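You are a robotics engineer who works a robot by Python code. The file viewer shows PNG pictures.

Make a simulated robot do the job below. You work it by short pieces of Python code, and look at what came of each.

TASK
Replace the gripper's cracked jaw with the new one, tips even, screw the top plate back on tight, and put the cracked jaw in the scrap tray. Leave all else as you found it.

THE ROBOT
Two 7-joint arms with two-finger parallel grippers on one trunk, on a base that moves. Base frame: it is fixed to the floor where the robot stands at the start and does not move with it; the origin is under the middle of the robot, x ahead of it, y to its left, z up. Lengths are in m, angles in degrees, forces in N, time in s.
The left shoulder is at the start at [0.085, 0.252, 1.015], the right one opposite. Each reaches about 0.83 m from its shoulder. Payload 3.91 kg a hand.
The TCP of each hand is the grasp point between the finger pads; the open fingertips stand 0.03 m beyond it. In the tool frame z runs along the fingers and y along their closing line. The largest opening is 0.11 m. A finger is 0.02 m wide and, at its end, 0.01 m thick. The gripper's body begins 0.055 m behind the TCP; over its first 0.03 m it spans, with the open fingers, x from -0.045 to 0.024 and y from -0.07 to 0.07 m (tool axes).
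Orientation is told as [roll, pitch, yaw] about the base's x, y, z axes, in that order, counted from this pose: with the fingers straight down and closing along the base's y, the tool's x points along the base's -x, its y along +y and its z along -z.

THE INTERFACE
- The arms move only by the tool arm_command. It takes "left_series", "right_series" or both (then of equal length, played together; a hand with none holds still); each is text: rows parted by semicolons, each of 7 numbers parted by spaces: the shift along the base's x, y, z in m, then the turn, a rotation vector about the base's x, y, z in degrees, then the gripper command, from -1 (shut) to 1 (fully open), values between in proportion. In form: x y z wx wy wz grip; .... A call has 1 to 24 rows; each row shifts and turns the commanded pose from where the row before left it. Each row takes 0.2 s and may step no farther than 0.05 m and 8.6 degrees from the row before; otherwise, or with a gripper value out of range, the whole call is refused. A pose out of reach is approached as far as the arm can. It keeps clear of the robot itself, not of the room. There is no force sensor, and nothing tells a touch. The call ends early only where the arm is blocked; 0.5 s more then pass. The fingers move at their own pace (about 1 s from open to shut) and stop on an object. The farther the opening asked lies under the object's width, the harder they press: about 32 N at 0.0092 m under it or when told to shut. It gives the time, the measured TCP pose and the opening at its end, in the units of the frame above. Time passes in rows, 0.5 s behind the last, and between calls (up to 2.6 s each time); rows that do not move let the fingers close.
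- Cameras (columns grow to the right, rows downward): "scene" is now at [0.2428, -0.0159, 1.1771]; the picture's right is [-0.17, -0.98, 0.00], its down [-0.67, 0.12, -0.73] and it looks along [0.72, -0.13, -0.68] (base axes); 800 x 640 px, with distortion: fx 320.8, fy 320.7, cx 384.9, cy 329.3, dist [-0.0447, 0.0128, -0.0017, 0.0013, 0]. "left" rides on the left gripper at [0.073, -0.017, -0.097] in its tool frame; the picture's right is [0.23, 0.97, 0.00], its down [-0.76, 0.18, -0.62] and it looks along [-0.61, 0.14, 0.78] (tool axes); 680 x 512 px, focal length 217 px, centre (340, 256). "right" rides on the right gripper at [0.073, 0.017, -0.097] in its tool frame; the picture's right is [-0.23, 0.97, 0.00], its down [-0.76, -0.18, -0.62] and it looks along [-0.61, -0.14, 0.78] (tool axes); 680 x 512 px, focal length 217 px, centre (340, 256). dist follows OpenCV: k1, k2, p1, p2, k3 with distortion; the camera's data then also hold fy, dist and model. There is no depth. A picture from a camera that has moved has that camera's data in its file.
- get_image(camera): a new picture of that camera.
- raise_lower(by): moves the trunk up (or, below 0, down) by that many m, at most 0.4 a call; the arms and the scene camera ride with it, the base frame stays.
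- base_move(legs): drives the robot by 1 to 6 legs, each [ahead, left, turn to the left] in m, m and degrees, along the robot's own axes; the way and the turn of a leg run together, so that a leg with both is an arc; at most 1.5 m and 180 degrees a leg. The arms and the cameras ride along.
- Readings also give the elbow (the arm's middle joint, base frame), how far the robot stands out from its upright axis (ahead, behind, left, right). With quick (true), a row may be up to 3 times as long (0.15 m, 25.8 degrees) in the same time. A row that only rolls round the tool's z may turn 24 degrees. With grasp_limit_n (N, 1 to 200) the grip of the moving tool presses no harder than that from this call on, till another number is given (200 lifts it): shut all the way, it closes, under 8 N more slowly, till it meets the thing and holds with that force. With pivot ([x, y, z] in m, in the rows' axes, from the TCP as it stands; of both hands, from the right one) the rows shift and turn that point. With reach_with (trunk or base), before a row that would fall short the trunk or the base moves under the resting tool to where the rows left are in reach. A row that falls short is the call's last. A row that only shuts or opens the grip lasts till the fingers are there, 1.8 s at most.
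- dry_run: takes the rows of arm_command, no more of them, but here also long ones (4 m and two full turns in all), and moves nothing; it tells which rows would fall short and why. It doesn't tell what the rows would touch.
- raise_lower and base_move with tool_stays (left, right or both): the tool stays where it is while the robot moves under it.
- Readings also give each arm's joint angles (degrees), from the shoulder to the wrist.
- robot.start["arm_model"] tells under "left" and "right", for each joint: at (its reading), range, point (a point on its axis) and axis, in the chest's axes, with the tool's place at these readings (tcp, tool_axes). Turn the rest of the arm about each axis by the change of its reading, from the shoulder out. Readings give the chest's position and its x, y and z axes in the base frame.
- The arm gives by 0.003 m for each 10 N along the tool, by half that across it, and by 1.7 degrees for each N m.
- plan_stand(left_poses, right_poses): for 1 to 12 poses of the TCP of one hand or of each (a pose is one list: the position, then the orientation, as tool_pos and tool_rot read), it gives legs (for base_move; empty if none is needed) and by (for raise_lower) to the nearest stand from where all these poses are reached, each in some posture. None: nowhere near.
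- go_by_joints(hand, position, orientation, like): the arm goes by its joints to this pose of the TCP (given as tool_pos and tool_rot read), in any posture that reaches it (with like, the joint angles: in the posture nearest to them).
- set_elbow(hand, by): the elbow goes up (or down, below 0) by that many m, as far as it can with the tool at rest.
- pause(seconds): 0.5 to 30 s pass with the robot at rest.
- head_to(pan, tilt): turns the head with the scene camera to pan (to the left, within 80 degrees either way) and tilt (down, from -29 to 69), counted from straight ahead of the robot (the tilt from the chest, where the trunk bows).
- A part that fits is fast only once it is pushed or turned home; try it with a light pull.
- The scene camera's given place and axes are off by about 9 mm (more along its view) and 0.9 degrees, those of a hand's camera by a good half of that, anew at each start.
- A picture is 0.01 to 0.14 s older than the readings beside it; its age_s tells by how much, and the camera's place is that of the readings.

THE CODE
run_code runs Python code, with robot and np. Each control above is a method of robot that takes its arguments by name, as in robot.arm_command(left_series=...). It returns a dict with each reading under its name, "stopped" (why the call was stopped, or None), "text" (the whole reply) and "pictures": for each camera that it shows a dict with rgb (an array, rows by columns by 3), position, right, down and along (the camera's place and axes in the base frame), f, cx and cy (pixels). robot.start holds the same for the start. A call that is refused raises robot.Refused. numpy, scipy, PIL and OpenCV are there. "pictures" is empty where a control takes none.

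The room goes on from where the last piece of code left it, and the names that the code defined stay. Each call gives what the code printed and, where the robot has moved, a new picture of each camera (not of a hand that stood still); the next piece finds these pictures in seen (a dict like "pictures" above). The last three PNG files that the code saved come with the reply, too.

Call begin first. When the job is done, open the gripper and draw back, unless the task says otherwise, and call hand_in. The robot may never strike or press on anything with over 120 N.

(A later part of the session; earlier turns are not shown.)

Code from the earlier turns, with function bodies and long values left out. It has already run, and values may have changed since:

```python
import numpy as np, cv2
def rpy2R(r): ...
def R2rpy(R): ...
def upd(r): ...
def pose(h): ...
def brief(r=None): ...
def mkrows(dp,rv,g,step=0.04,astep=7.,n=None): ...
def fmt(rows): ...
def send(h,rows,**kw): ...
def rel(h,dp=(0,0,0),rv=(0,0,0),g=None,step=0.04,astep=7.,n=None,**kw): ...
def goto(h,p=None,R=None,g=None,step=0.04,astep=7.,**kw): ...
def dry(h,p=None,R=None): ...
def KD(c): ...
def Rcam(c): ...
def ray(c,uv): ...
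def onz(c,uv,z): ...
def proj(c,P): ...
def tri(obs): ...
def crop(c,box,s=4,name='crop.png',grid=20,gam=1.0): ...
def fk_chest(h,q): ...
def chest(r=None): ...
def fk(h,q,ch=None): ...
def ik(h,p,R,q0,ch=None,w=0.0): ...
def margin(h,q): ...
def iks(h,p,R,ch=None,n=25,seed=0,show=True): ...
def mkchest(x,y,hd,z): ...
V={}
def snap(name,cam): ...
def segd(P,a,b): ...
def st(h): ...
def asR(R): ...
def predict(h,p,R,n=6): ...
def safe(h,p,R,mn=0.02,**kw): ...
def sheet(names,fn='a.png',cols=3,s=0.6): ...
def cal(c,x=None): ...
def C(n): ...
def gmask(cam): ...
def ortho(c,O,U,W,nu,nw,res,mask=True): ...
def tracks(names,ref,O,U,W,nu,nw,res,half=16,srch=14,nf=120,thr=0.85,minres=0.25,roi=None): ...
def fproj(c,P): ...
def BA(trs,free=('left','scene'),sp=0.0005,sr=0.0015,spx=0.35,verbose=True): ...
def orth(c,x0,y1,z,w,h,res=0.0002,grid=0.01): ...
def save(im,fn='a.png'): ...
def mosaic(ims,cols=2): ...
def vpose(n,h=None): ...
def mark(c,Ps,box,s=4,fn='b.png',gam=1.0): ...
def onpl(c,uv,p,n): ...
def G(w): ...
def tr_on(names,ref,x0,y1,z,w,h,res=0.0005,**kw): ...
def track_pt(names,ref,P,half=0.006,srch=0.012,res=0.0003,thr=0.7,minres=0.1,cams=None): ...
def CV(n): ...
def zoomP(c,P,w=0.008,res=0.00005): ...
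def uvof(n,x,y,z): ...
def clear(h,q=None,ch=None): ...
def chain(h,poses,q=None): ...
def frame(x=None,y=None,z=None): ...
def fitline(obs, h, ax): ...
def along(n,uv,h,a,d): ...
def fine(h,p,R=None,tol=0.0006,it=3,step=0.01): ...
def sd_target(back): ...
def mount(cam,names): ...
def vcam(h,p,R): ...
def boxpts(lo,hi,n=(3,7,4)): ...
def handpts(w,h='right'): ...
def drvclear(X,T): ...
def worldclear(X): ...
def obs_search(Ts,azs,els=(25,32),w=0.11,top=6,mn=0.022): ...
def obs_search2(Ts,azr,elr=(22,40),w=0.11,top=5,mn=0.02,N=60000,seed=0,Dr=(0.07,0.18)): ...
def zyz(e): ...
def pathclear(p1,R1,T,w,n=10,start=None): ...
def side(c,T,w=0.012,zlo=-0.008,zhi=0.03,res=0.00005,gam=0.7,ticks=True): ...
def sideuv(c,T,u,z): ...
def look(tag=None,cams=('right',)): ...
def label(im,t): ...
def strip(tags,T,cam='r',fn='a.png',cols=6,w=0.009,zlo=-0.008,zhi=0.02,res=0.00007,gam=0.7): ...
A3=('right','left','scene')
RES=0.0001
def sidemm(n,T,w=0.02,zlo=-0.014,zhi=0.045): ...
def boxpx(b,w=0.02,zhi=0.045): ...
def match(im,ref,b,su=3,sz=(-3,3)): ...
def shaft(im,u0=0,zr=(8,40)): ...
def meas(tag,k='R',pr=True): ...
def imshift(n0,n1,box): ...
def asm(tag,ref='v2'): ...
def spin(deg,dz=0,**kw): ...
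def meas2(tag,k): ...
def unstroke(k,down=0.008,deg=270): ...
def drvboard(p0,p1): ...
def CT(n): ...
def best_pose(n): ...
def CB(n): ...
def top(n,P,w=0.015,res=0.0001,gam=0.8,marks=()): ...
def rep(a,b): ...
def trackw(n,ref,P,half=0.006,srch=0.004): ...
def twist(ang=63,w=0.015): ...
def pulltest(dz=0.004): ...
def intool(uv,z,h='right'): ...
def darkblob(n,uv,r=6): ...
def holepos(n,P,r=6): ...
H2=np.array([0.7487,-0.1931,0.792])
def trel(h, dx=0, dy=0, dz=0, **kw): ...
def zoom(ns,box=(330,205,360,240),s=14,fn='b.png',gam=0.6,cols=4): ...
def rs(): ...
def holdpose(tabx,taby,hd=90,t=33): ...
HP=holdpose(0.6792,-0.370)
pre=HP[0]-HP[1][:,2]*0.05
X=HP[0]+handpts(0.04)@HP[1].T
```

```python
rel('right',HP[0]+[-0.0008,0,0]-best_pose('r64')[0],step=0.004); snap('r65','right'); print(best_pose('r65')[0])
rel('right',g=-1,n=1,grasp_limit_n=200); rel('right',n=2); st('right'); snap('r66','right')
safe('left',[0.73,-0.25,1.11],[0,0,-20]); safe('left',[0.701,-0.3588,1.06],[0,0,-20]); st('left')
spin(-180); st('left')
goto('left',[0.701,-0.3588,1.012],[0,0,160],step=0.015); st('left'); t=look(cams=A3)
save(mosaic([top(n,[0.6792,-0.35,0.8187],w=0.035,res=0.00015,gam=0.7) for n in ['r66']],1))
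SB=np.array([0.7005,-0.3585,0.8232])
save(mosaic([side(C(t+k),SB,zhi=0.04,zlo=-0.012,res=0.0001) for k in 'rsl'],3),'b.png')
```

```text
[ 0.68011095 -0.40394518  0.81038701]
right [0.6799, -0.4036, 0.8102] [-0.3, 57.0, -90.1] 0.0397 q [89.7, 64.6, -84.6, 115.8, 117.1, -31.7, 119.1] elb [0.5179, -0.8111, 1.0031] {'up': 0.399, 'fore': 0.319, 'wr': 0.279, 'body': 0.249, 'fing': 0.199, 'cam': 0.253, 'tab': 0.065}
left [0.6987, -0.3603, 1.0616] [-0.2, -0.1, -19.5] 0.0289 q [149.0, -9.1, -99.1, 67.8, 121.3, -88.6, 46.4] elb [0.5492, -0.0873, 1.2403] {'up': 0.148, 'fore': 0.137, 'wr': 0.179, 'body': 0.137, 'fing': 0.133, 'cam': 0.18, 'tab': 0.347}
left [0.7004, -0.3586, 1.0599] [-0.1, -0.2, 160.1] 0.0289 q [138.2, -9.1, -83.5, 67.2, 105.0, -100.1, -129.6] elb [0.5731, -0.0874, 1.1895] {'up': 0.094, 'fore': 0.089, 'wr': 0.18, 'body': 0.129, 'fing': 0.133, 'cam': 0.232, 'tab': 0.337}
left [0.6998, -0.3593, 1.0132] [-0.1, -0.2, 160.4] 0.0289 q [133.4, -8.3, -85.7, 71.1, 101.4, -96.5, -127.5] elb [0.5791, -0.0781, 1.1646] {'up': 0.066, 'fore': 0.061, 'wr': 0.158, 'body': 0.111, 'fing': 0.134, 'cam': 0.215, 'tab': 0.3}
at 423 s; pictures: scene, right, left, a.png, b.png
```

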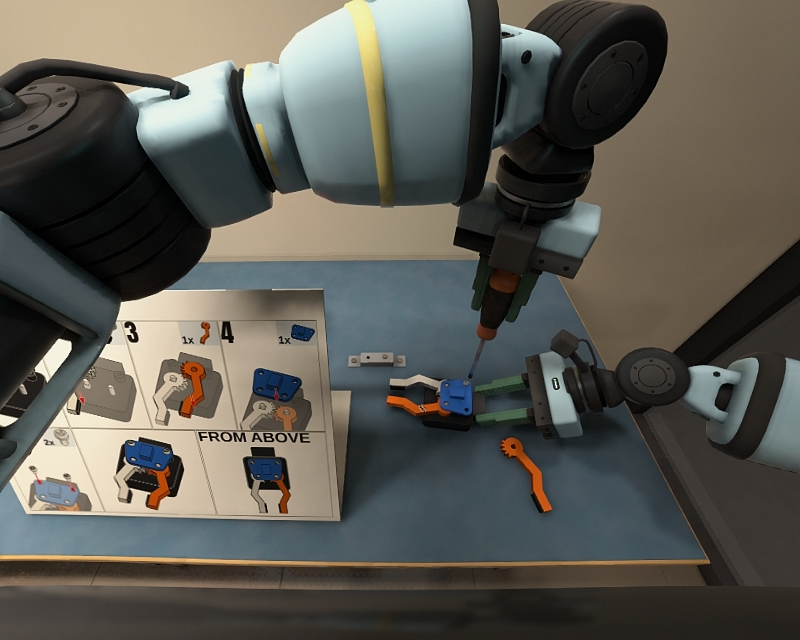

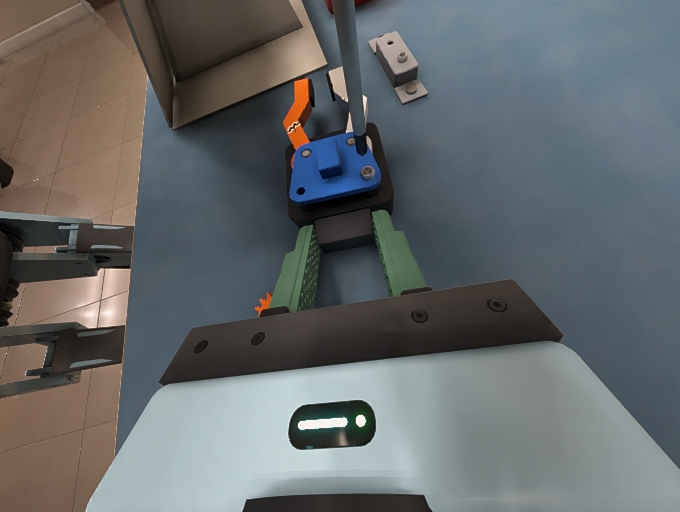

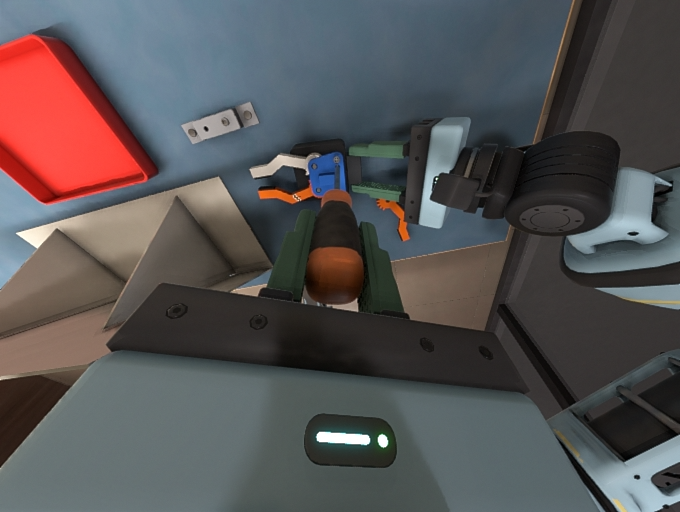

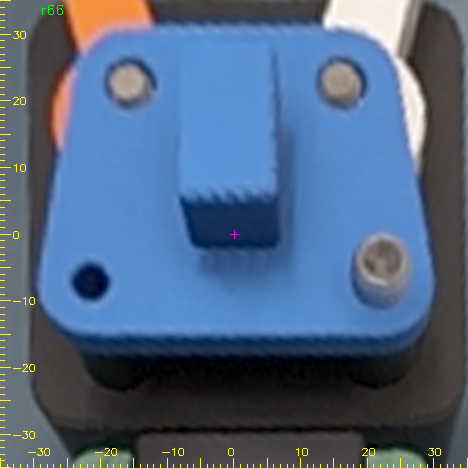

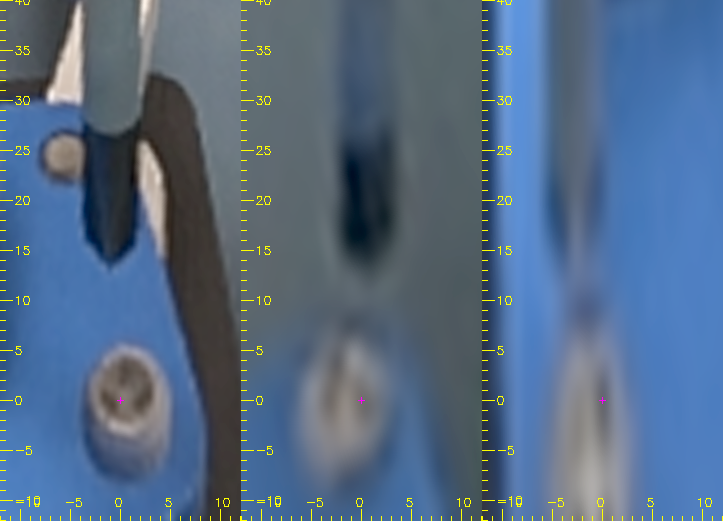

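```python
def views(tags,T,fn='b.png',cams='rsl',zhi=0.03): save(mosaic([label(side(C(t+k),T,w=0.009,zhi=zhi,zlo=-0.012,res=0.00008),t+k) for t in tags for k in cams],min(8,len(cams)*len(tags))),fn)
t0=t
rel('left',[0.002,0.0016,-0.010],step=0.004); t=look(cams=A3); st('left'); views([t],SB)
```

```text
left [0.7028, -0.3575, 1.0031] [-0.1, -0.2, 160.3] 0.0289 q [132.3, -7.9, -86.3, 71.6, 100.6, -95.8, -127.6] elb [0.5801, -0.0796, 1.1561] {'up': 0.06, 'fore': 0.055, 'wr': 0.153, 'body': 0.107, 'fing': 0.134, 'cam': 0.212, 'tab': 0.289}
at 424 s; pictures: scene, left, b.png
```

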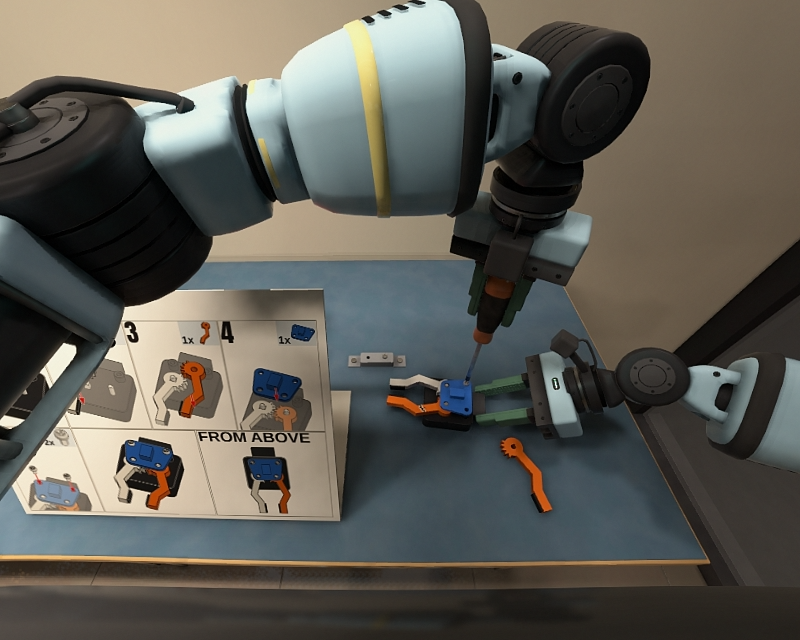

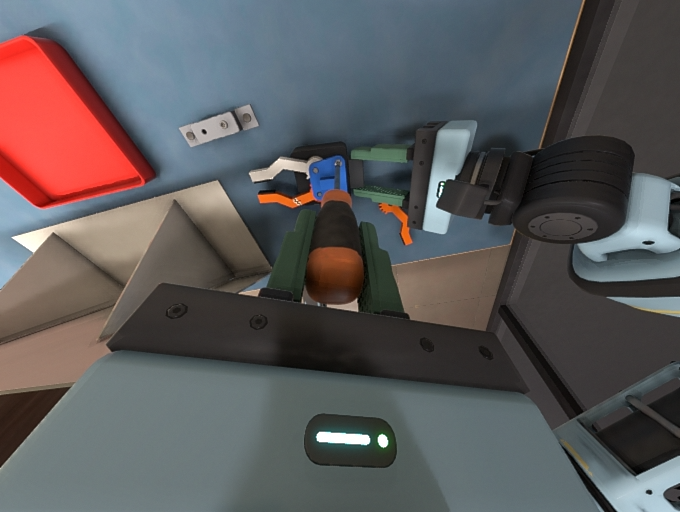

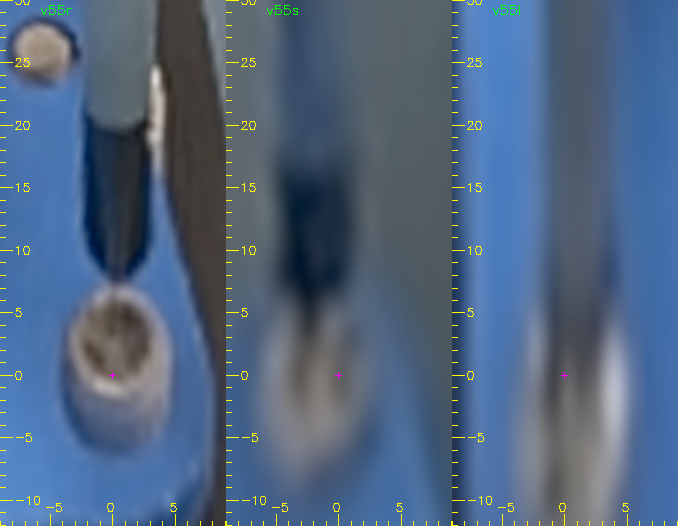

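```python
HREF={}
def fixcam(n,k):
    c=dict(HREF[k]['cam']); c['rgb']=V[n]['rgb']; return c
def sidef(n,k): return side(fixcam(n,k),HREF[k]['T'],w=0.02,zlo=-0.014,zhi=0.045,res=RES,gam=1,ticks=False).astype(np.float32)
def setref(k,n,T,u0,z0,fix):
    HREF[k]=dict(cam=C(n),T=np.array(T),u0=u0,z0=z0,fix=fix); HREF[k]['ref']=sidef(n,k)
def meas3(tag,k):
    r=HREF[k]; im=sidef(tag+'r',k); dk,sk=match(im,r['ref'],r['fix'],su=2,sz=(-2,2)); u0,z0=r['u0'],r['z0']
    sh=shaft(im,u0=u0+dk[0],zr=(z0+6,40))-dk
    hd,s2=match(im,r['ref'],(u0-5,u0+5,z0-7,z0+0.5),su=3,sz=(-4,10)); hd=hd-dk
    rd=V[tag+'r']['rd']
    print(tag,'bit u %.1f z %.1f | head'%(sh[0]-u0,sh[1]-z0),hd.round(1),s2,'| fix',dk.round(1),sk,'| tcp',rd['left_tool_pos'],rd['left_tool_rot'],'R',rd['right_tool_pos'],rd['right_tool_rot'][2])
    return dict(u=sh[0]-u0,z=sh[1]-z0,head=hd,fix=dk,sk=sk)
def stripf(tags,k,fn='a.png',cols=8,w=0.008,zlo=-0.008,zhi=0.024):
    save(mosaic([label(side(fixcam(t+'r',k),HREF[k]['T'],w=w,zlo=zlo,zhi=zhi,res=0.00008),t) for t in tags],min(cols,len(tags))),fn)
setref('B',t+'r',SB,0.3,3.0,(-17.5,-10,2,16)); tB0=t
meas3(t,'B'); tg=[t]
for dz in (5,2,2):
    rel('left',[0,0,-dz/1000],step=0.002); tg.append(look()); meas3(tg[-1],'B')
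for a in (45,45,90,90):
    spin(a); tg.append(look()); meas3(tg[-1],'B')
stripf(tg,'B'); st('left')
```

```text
v55 bit u 0.1 z 16.9 | head [0. 0.] 1.0 | fix [0. 0.] 1.0 | tcp [0.7028, -0.3575, 1.0031] [-0.1, -0.2, 160.3] R [0.6797, -0.4048, 0.8102] -90.1
v56 bit u 0.3 z 11.9 | head [ 0.1 -0.5] 0.87 | fix [0. 0.] 1.0 | tcp [0.7026, -0.359, 0.9985] [-0.1, -0.2, 160.3] R [0.6797, -0.4048, 0.8102] -90.1
v57 bit u 0.1 z 10.3 | head [ 0.  -0.5] 0.83 | fix [0. 0.] 1.0 | tcp [0.7028, -0.3578, 0.9965] [0.0, -0.2, 160.3] R [0.6797, -0.4048, 0.8102] -90.1
v58 bit u -0.1 z 10.0 | head [ 0.  -0.4] 0.78 | fix [0.1 0. ] 1.0 | tcp [0.7042, -0.3564, 0.9969] [0.3, 0.1, 160.4] R [0.68, -0.4047, 0.8102] -90.2
v59 bit u -1.0 z 9.1 | head [ 0.  -1.2] 0.72 | fix [ 0.1 -0.1] 0.99 | tcp [0.7021, -0.3564, 0.9952] [0.1, -0.2, -154.9] R [0.68, -0.4047, 0.8102] -89.9
v60 bit u -0.1 z 9.1 | head [ 0.  -0.5] 0.77 | fix [ 0.1 -0.1] 0.99 | tcp [0.7013, -0.3579, 0.9956] [0.1, 0.0, -109.8] R [0.6797, -0.4045, 0.8102] -89.9
v61 bit u -6.1 z 28.2 | head [ 0.  -0.4] 0.8 | fix [0.1 0. ] 0.99 | tcp [0.7012, -0.358, 0.9957] [0.0, 0.0, -19.6] R [0.6797, -0.4046, 0.8102] -89.9
v62 bit u -0.2 z 9.5 | head [-0.1 -0.4] 0.76 | fix [0.2 0. ] 0.96 | tcp [0.7018, -0.3568, 0.9962] [0.1, 0.2, 70.2] R [0.6797, -0.4046, 0.8102] -90.0
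left [0.7018, -0.3568, 0.9962] [0.1, 0.2, 70.2] 0.0289 q [148.0, -9.6, -107.6, 72.2, 123.3, -79.3, 136.0] elb [0.5552, -0.0891, 1.2257] {'up': 0.133, 'fore': 0.1, 'wr': 0.149, 'body': 0.113, 'fing': 0.144, 'cam': 0.236, 'tab': 0.282}
at 434 s; pictures: scene, left, a.png
```

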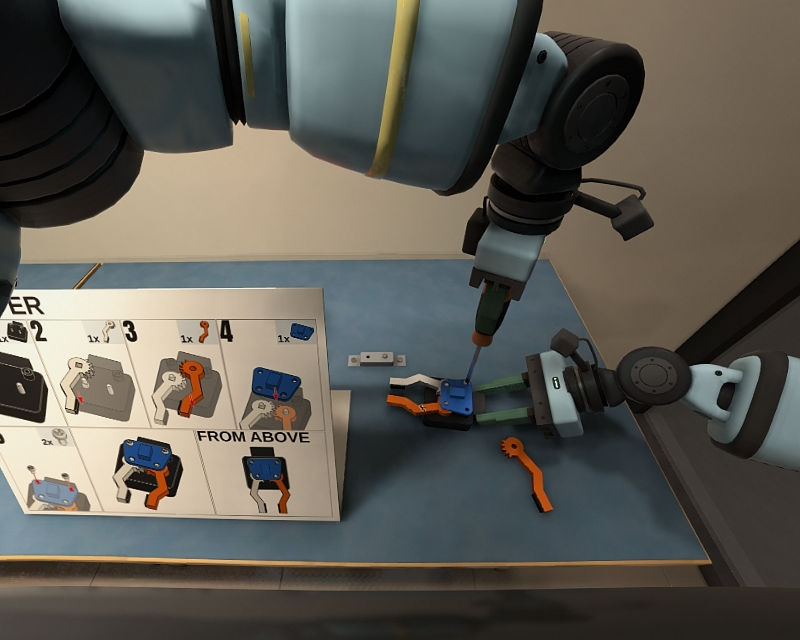

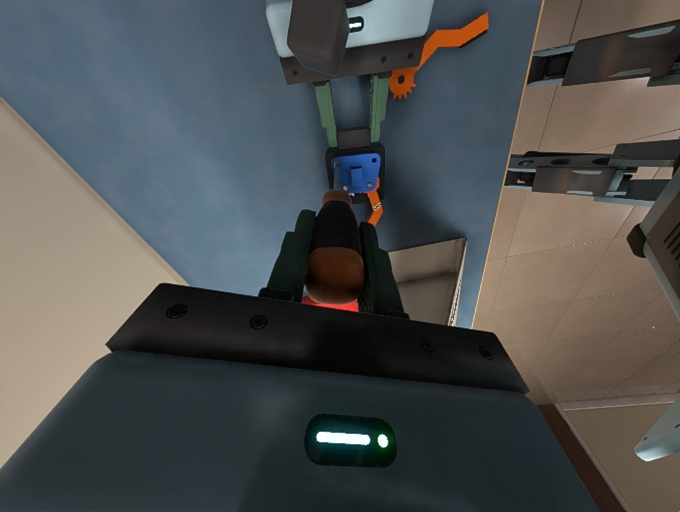

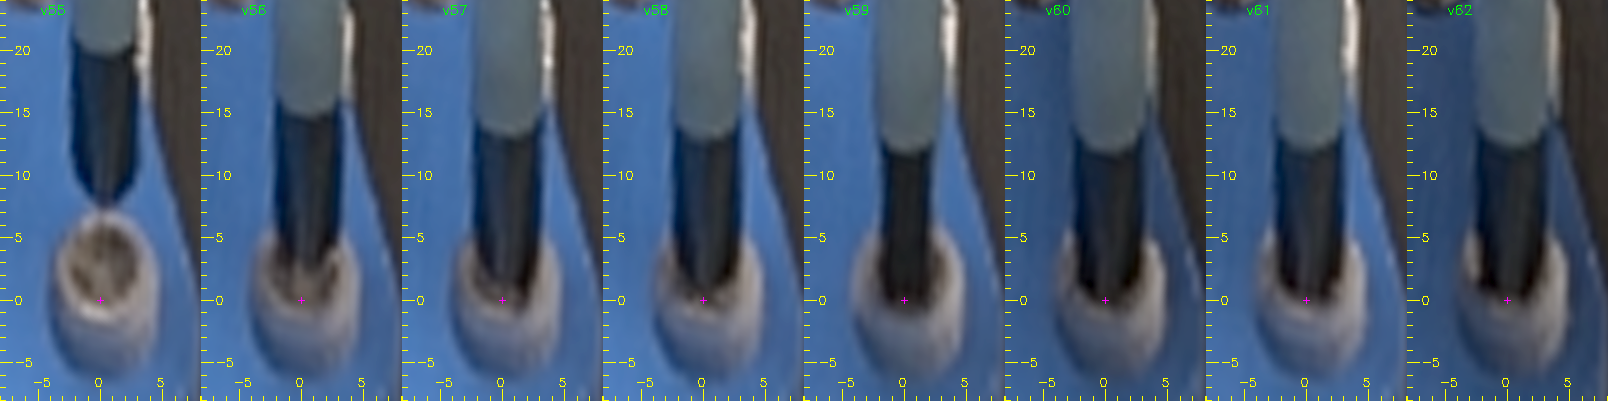

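```python
def shaft(im,u0=0,zr=(8,40),du=2.5):
    g=im.mean(2); k=np.r_[np.ones(15),-np.ones(15)][:,None]/15
    D=cv2.filter2D(cv2.blur(g,(30,1)),-1,k); dark=np.roll(cv2.blur(g,(36,60)),-35,0)
    sc=D/(dark+15); sy,sx=boxpx((u0-du,u0+du,zr[0],zr[1])); W=sc[sy,sx]; j,i=np.unravel_index(W.argmax(),W.shape); Y,X=j+sy.start,i+sx.start
    prof=g[Y+25:Y+60].mean(0); seg=prof[X-45:X+46]; w=np.clip((np.percentile(seg,85)+seg.min())/2-seg,0,None)>0; idx=np.where(w)[0]; Xc=X-45+int(round((idx.min()+idx.max())/2))
    col=g[Y-20:Y+21,Xc-8:Xc+9].mean(1); gz=-np.gradient(cv2.GaussianBlur(col[None],(0,0),2)[0]); Yc=Y-20+int(gz.argmax())
    return np.array([Xc/10-20,45-Yc/10])
def meas3(tag,k):
    r=HREF[k]; im=sidef(tag+'r',k); dk,sk=match(im,r['ref'],r['fix'],su=2,sz=(-2,2)); u0,z0=r['u0'],r['z0']
    sh=shaft(im,u0=u0+dk[0],zr=(z0+r.get('lo',6),z0+r.get('hi',21)))-dk
    rd=V[tag+'r']['rd']
    print(tag,'bit u %.1f z %.1f | fix'%(sh[0]-u0,sh[1]-z0),dk.round(1),sk,'| tcp',rd['left_tool_pos'],rd['left_tool_rot'],'Ryaw',rd['right_tool_rot'][2])
    return dict(u=sh[0]-u0,z=sh[1]-z0,fix=dk,sk=sk,tz=rd['left_tool_pos'][2])
def cycle(k,ze,sgn=1,deg=270,lift=0.007,press=2.0):
    # starts engaged at the end of a stroke; ze: bit height when engaged
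    rel('left',[0,0,lift],step=0.002); spin(-sgn*deg); t0=look(); m0=meas3(t0,k); c=clear('left')
    if min(c['up'],c['fore'])<0.04: upd(robot.set_elbow(hand='left',by=0.04))
    gap=float(np.clip(m0['z']-ze,3.0,7.5)); 
    rel('left',[-np.clip(m0['u'],-1,1)*0.0005,0,-(gap+press)/1000],step=0.002); t1=look(); m1=meas3(t1,k)
    if not (-0.8<m1['z']-ze<1.6): print('not seated'); return None,[t0,t1]
    spin(sgn*deg,dz=sgn*0.0006*deg/270); t2=look(); m2=meas3(t2,k)
    if m2['sk']<0.85 or np.abs(m2['fix']).max()>1.5: print('assembly moved'); return None,[t0,t1,t2]
    return m2['z'],[t0,t1,t2]
ze=meas3('v62','B')['z']; tg=[]
for i in range(4):
    z,t=cycle('B',ze); tg+=t
    if z is None: break
    print('   rise',round(z-9.1,1)); ze=z
stripf(tg,'B',cols=6,zhi=0.026)
```

```text
v62 bit u -0.2 z 9.4 | fix [0.2 0. ] 0.96 | tcp [0.7018, -0.3568, 0.9962] [0.1, 0.2, 70.2] Ryaw -90.0
v63 bit u 1.5 z 16.1 | fix [0.  0.1] 0.99 | tcp [0.7029, -0.3563, 1.0006] [0.1, 0.2, 160.0] Ryaw -90.1
v64 bit u 0.0 z 9.5 | fix [0. 0.] 0.99 | tcp [0.7029, -0.3576, 0.9975] [0.2, 0.1, 160.2] Ryaw -90.0
v65 bit u -0.2 z 10.0 | fix [0.2 0.1] 0.96 | tcp [0.7021, -0.3578, 0.9973] [0.0, 0.2, 70.0] Ryaw -90.1
   rise 0.9
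v66 bit u 1.9 z 13.4 | fix [0.  0.1] 0.99 | tcp [0.7022, -0.3581, 0.9994] [0.0, 0.1, 160.3] Ryaw -90.0
v67 bit u -0.1 z 10.6 | fix [0.  0.1] 0.99 | tcp [0.7009, -0.3575, 0.9968] [0.1, 0.2, 160.2] Ryaw -90.0
v68 bit u -0.2 z 10.5 | fix [0.2 0. ] 0.96 | tcp [0.7016, -0.3576, 0.9978] [0.0, 0.1, 70.5] Ryaw -89.9
   rise 1.4
v69 bit u 1.0 z 13.1 | fix [0.  0.1] 0.99 | tcp [0.7005, -0.3566, 0.9986] [0.2, -0.1, 160.1] Ryaw -90.2
v70 bit u -0.1 z 10.7 | fix [0.  0.1] 0.99 | tcp [0.7007, -0.3558, 0.9965] [0.4, 0.1, 160.3] Ryaw -90.1
v71 bit u -0.4 z 11.0 | fix [0.3 0.2] 0.94 | tcp [0.7012, -0.3569, 0.9974] [-0.1, 0.0, 70.4] Ryaw -89.8
   rise 1.9
v72 bit u 0.2 z 17.3 | fix [0.  0.2] 0.99 | tcp [0.7013, -0.3567, 1.0038] [0.0, -0.1, 160.2] Ryaw -90.1
v73 bit u -0.2 z 10.9 | fix [0.1 0.3] 0.99 | tcp [0.7002, -0.3579, 0.9959] [-0.2, 0.3, 160.4] Ryaw -89.9
v74 bit u -0.3 z 11.5 | fix [0.3 0.3] 0.95 | tcp [0.7008, -0.3586, 0.9974] [-0.2, -0.2, 70.4] Ryaw -89.8
   rise 2.4
at 502 s; pictures: scene, a.png
```

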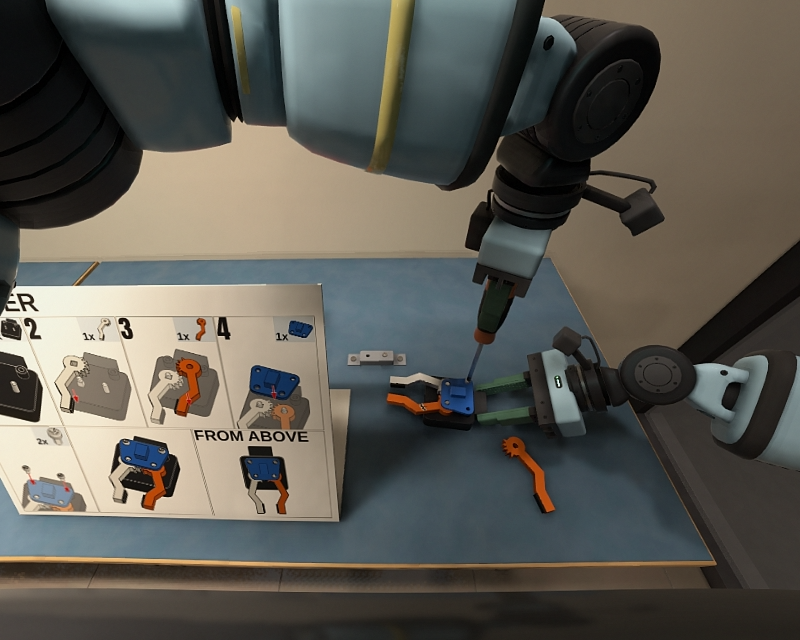

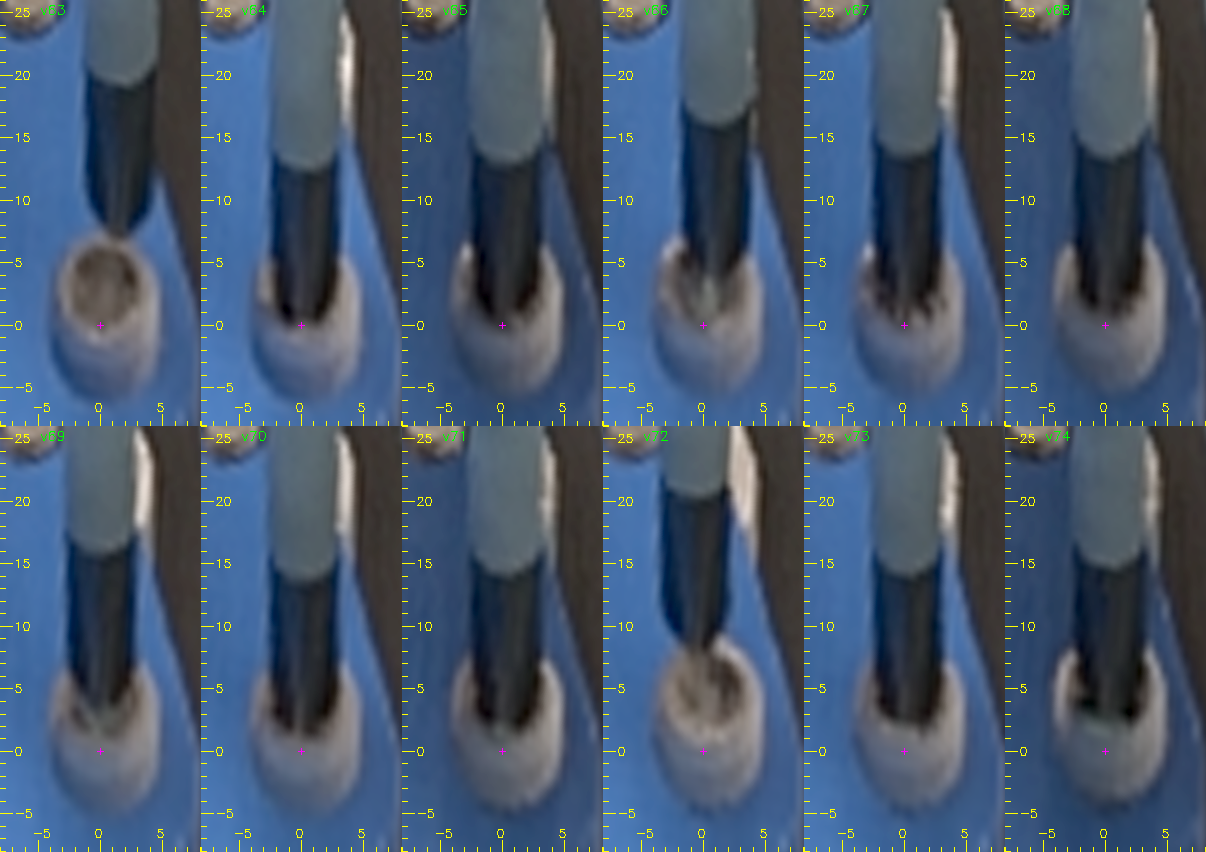

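```python
z,t=cycle('B',ze,lift=0.009); print('rise',z-9.1)
rel('left',[0,0,0.012],step=0.003); t.append(look()); stripf(t,'B',zhi=0.026)
rel('left',[0,0,0.06],[0,0,-90]); st('left')
def parkL():
    for p in ([0.73,-0.25,1.11],[0.72,0.0,1.12]):
        assert drvboard(pose('left')[0],p)>0.03; assert safe('left',p,[0,0,-20])
    st('left')
parkL()
def unhold():
    rel('right',g=G(0.058),n=3); p,R=pose('right'); rel('right',-R[:,2]*0.05,step=0.015); rel('right',[0,-0.01,0.07]); st('right')
unhold()
safe('right',[0.69,-0.40,0.92],[0,0,8]); st('right')
safe('right',[0.701,-0.3575,0.88],[0,0,0],g=G(0.022)); st('right'); snap('r70','right')
save(top('r70',[0.701,-0.3575,0.8265],w=0.025,marks=[best_pose('r70')[0]]),'b.png')
```

```text
v75 bit u -1.0 z 19.3 | fix [0.  0.4] 0.98 | tcp [0.7002, -0.3583, 1.0062] [0.0, 0.0, 160.5] Ryaw -90.0
v76 bit u 1.2 z 11.6 | fix [0.  0.5] 0.99 | tcp [0.7008, -0.3572, 0.998] [0.2, 0.0, 160.4] Ryaw -89.9
v77 bit u -0.2 z 12.1 | fix [0.3 0.4] 0.95 | tcp [0.7019, -0.3581, 0.9984] [-0.1, -0.1, 70.1] Ryaw -89.9
rise 3.0
left [0.701, -0.357, 1.0668] [0.1, 0.0, -19.8] 0.0289 q [144.5, -9.0, -89.5, 66.0, 112.6, -96.4, 48.2] elb [0.5619, -0.083, 1.2108] {'up': 0.116, 'fore': 0.112, 'wr': 0.182, 'body': 0.14, 'fing': 0.133, 'cam': 0.182, 'tab': 0.353}
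left [0.7198, -0.0017, 1.1195] [-0.1, 0.0, -19.7] 0.0289 q [145.4, 38.0, -88.9, 84.1, 108.4, -107.8, 21.2] elb [0.48, 0.171, 1.2048] {'up': 0.133, 'fore': 0.126, 'wr': 0.162, 'body': 0.138, 'fing': 0.076, 'cam': 0.149, 'tab': 0.352}
right [0.6797, -0.457, 0.9076] [-0.3, 57.2, -90.3] 0.0585 q [94.8, 75.8, -75.3, 121.4, 125.8, -43.5, 121.1] elb [0.4753, -0.8444, 1.0478] {'up': 0.4, 'fore': 0.369, 'wr': 0.323, 'body': 0.301, 'fing': 0.24, 'cam': 0.297, 'tab': 0.162}
right [0.6897, -0.3985, 0.9213] [0.0, -0.2, 8.0] 0.0585 q [119.6, 40.6, -84.5, 116.2, 91.2, -94.8, 76.0] elb [0.6268, -0.7002, 1.086] {'up': 0.396, 'fore': 0.165, 'wr': 0.175, 'body': 0.152, 'fing': 0.159, 'cam': 0.181, 'tab': 0.207}
right [0.7001, -0.3596, 0.8803] [0.1, -0.1, 0.0] 0.0228 q [115.4, 33.6, -87.6, 109.8, 85.8, -91.0, 84.5] elb [0.6385, -0.6599, 1.0658] {'up': 0.385, 'fore': 0.124, 'wr': 0.142, 'body': 0.118, 'fing': 0.143, 'cam': 0.131, 'tab': 0.166}
at 535 s; pictures: scene, right, left, a.png, b.png
```

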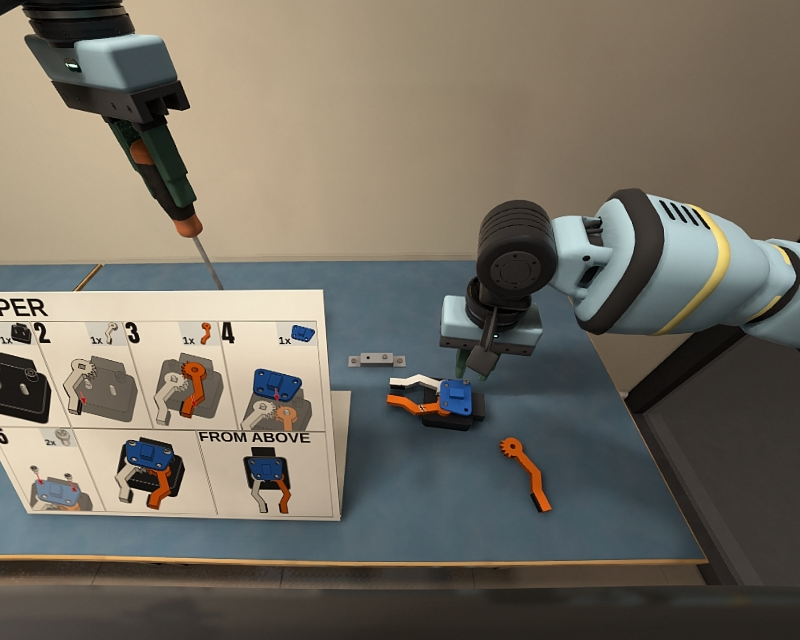

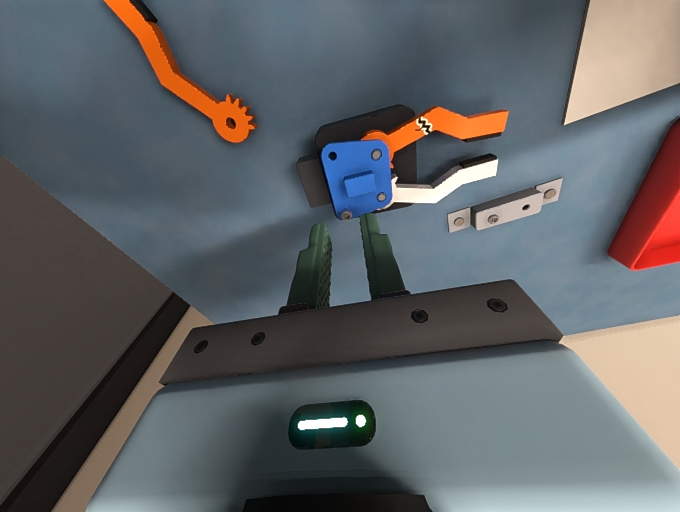

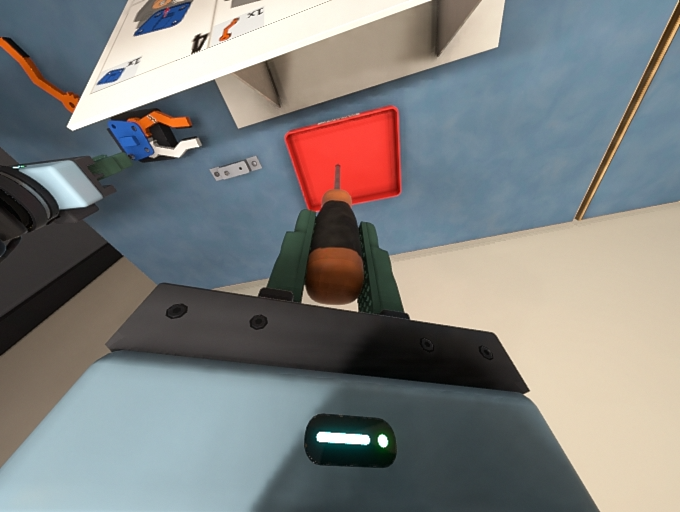

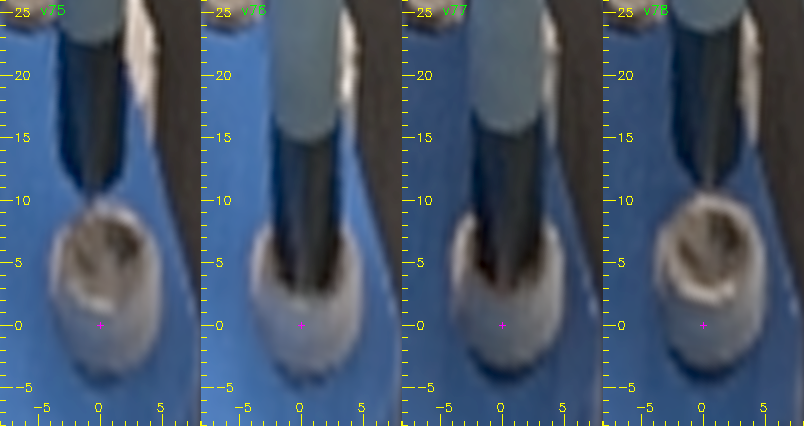

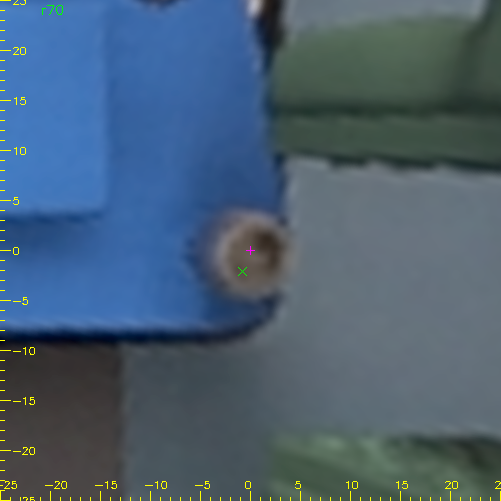

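```python
Bxy=np.array([0.7013,-0.3580])
bp=best_pose('r70')[0]; rel('right',[Bxy[0]-bp[0],Bxy[1]-bp[1],0.862-bp[2]],[0,0,8],g=G(0.015),step=0.008); ns=[]; n=rs()
bp=best_pose(n)[0]; print(intool(darkblob(n,(344,226),4)[0],bp[2]-0.8262))
rel('right',[(Bxy[0]-bp[0])*0.6,(Bxy[1]-bp[1])*0.6,0.8525-bp[2]],step=0.003); rs()
snap('sA','scene'); rel('right',g=G(0.015),n=1,grasp_limit_n=10)
for i in range(7):
    if not twist(): break
rs(); pulltest(); zoom(ns,box=(320,200,380,250),s=8,fn='a.png')
```

```text
q79 [ 0.7028 -0.3556  0.8606] [0.0, 0.1, 7.9] 0.0146
[ 0.00021982 -0.00048338  0.03444419]
q80 [ 0.7006 -0.3573  0.8541] [0.0, 0.0, 7.9] 0.0146
jaw shift [-0.01 -0.37] 0.0076 [0.7012, -0.3578, 0.8534]
jaw shift [-0.49  0.59] 0.0077 [0.7016, -0.3562, 0.8532]
jaw shift [-0.58  0.54] 0.008 [0.6994, -0.3582, 0.8538]
jaw shift [-0.38  0.9 ] 0.0077 [0.6992, -0.3584, 0.8541]
jaw shift [-0.6   0.81] 0.0071 [0.6996, -0.3583, 0.8542]
jaw shift [-0.61  0.97] 0.0081 [0.6998, -0.3567, 0.8536]
jaw shift [-0.78  1.43] 0.0082 [0.7, -0.357, 0.8541]
q81 [ 0.7005 -0.3569  0.8539] [0.0, -0.2, 8.3] 0.0082
corner shift [ 0.78 -2.78]
at 590 s; pictures: scene, right, b.png, a.png
```

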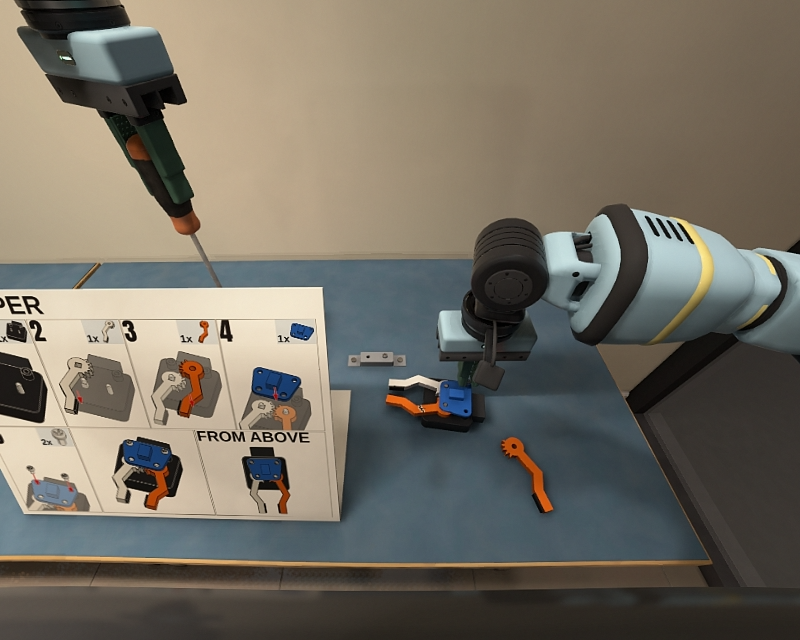

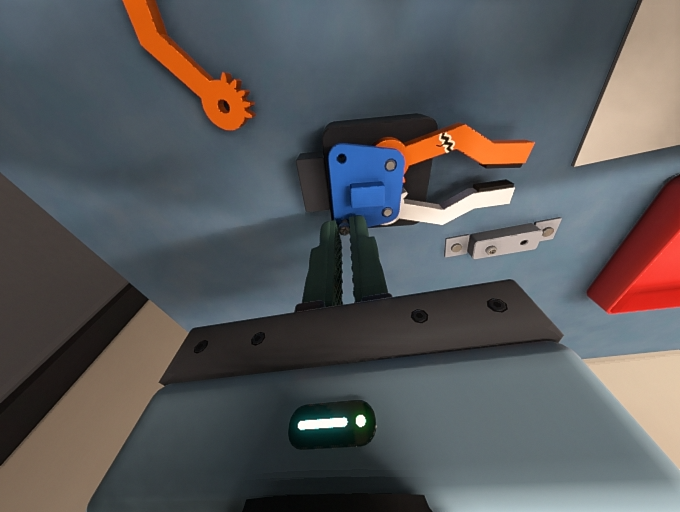

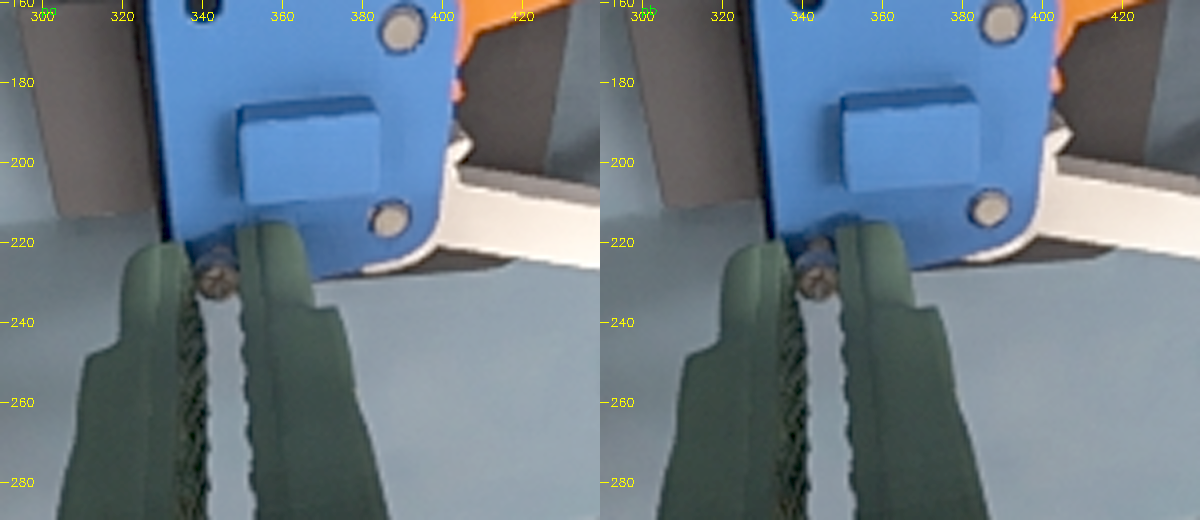

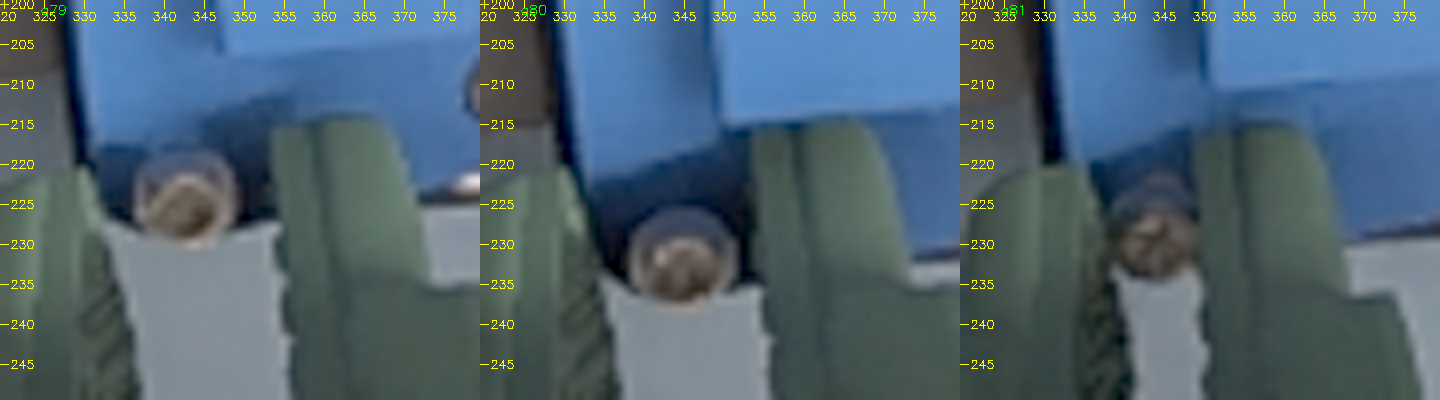

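```python
ns=[]
rel('right',[0,0,0.008],step=0.002); rs(); rel('right',[0,0,0.02],step=0.007); rs()
safe('right',[0.7487,-0.1931+0.002,0.875],[0,0,99],step=0.03); st('right'); n=rs(); holepos(n,H2,r=4)
rel('right',[0,0,-0.022],step=0.01); n=rs(); holepos(n,H2,r=4); st('right')
zoom(ns,box=(328,195,362,240),s=11)
```

```text
q82 [ 0.6992 -0.3571  0.8652] [-0.1, -0.1, 8.1] 0.0082
q83 [ 0.7002 -0.3576  0.8838] [-0.1, -0.1, 8.0] 0.0082
right [0.7474, -0.1883, 0.8771] [0.3, 0.0, 99.5] 0.0082 q [117.8, 2.4, -89.0, 72.2, 87.1, -90.0, -21.4] elb [0.6555, -0.4857, 1.072] {'up': 0.241, 'fore': 0.038, 'wr': 0.057, 'body': 0.049, 'fing': 0.085, 'cam': 0.118, 'tab': 0.164}
q84 [ 0.7481 -0.1886  0.8776] [0.3, 0.0, 99.5] 0.0082
q84 uv [341.31 192.92] world [ 0.7494 -0.1938  0.792 ] tool [ 5.3 -0.7 85.6] dia 5.8 tcp [ 0.7481 -0.1886  0.8776]
q85 [ 0.749  -0.1896  0.8547] [0.2, 0.0, 99.4] 0.0082
q85 uv [342.57 205.71] world [ 0.7496 -0.1932  0.792 ] tool [ 3.5 -0.2 62.7] dia 5.8 tcp [ 0.749  -0.1896  0.8547]
right [0.7494, -0.1893, 0.8548] [0.2, 0.0, 99.4] 0.0082 q [115.4, 2.4, -90.8, 71.5, 85.7, -87.4, -21.8] elb [0.6569, -0.4836, 1.059] {'up': 0.241, 'fore': 0.035, 'wr': 0.057, 'body': 0.06, 'fing': 0.096, 'cam': 0.127, 'tab': 0.141}
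at 596 s; pictures: scene, right, b.png
```

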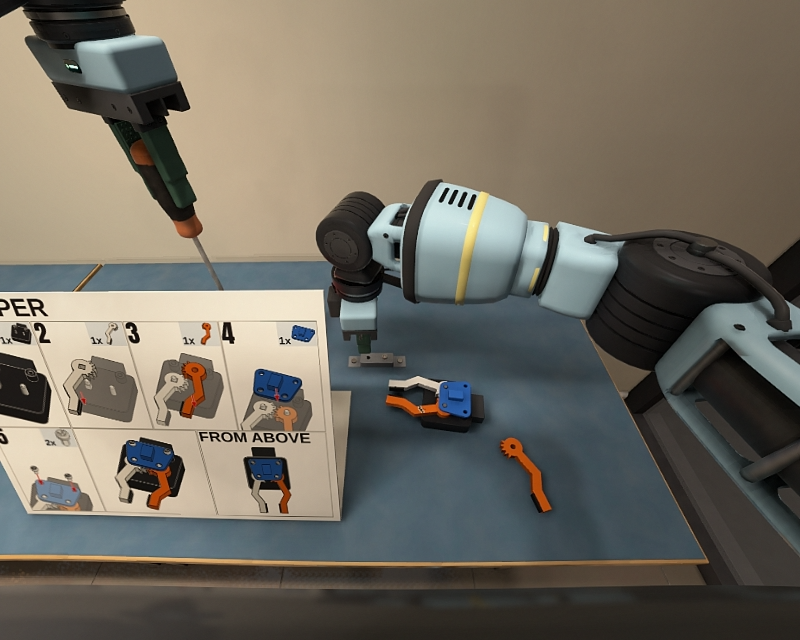

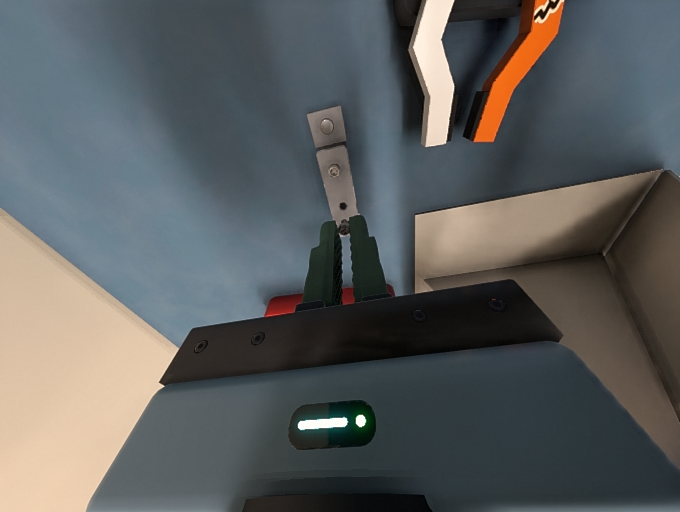

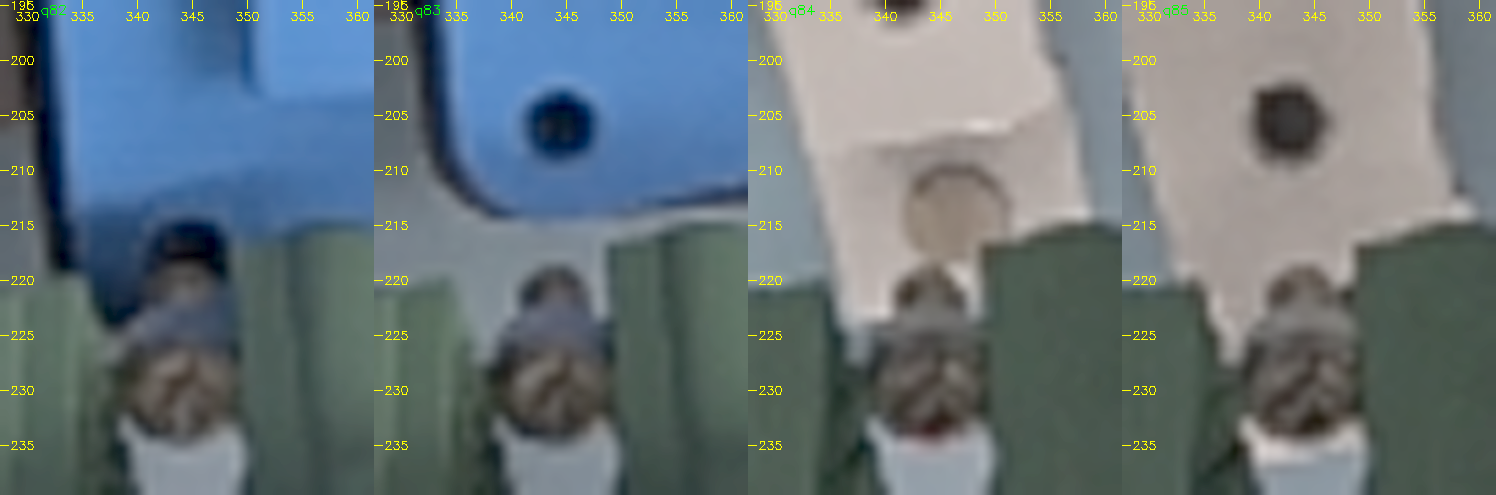

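```python
ns=[]
trel('right',0.8,-0.2,-12,step=0.004); n=rs(); holepos(n,H2,r=4)
trel('right',0,0,-6,step=0.002); rs()
trel('right',0,0,-3,step=0.002); rs()
zoom(ns,box=(330,205,360,240),s=14)
```

```text
q86 [ 0.7493 -0.1893  0.8423] [0.2, 0.0, 99.4] 0.0082
q86 uv [342.54 212.53] world [ 0.7501 -0.1929  0.792 ] tool [ 3.7 -0.4 50.3] dia 5.3 tcp [ 0.7493 -0.1893  0.8423]
q87 [ 0.7488 -0.1899  0.8377] [0.2, 0.0, 99.4] 0.0082
q88 [ 0.7477 -0.1891  0.8344] [0.1, -0.1, 99.3] 0.0082
at 599 s; pictures: scene, right, b.png
```

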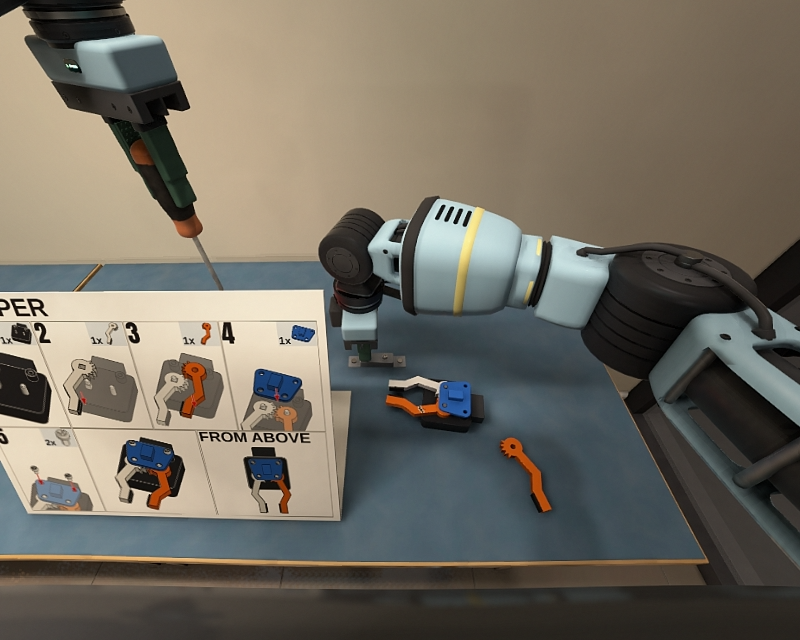

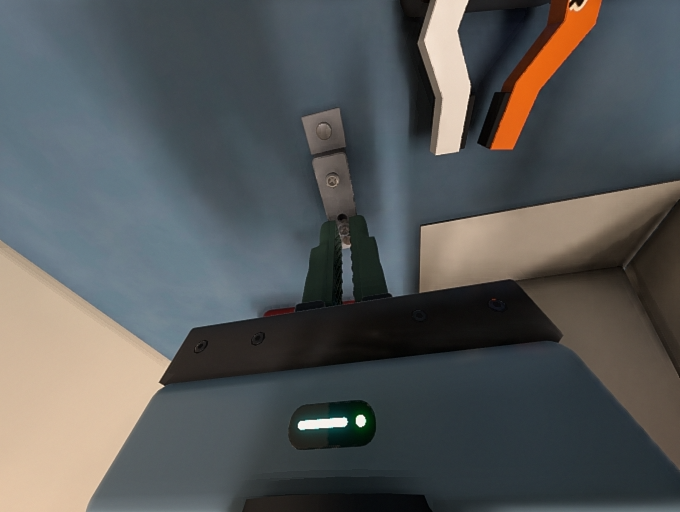

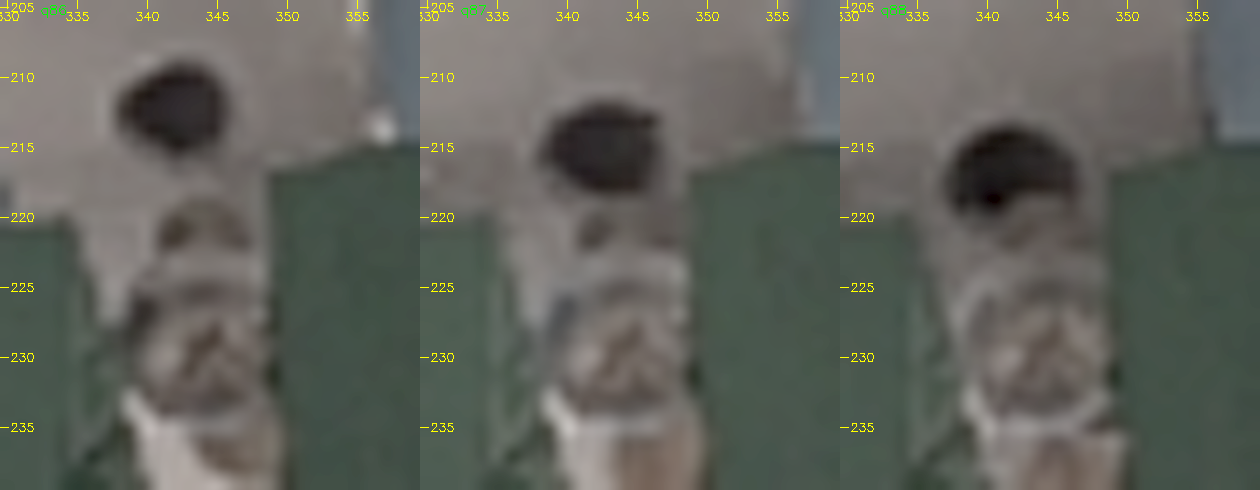

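```python
ns=[]
trel('right',1.7,-1.3,-1.5); rs()
trel('right',0,0,-1.5); rs()
zoom(['q47']+ns,box=(330,205,360,240),s=14)
```

```text
q89 [ 0.7497 -0.1915  0.8316] [0.2, -0.1, 99.3] 0.0082
q90 [ 0.7501 -0.1912  0.8309] [0.2, 0.0, 99.3] 0.0082
at 600 s; pictures: scene, right, b.png
```

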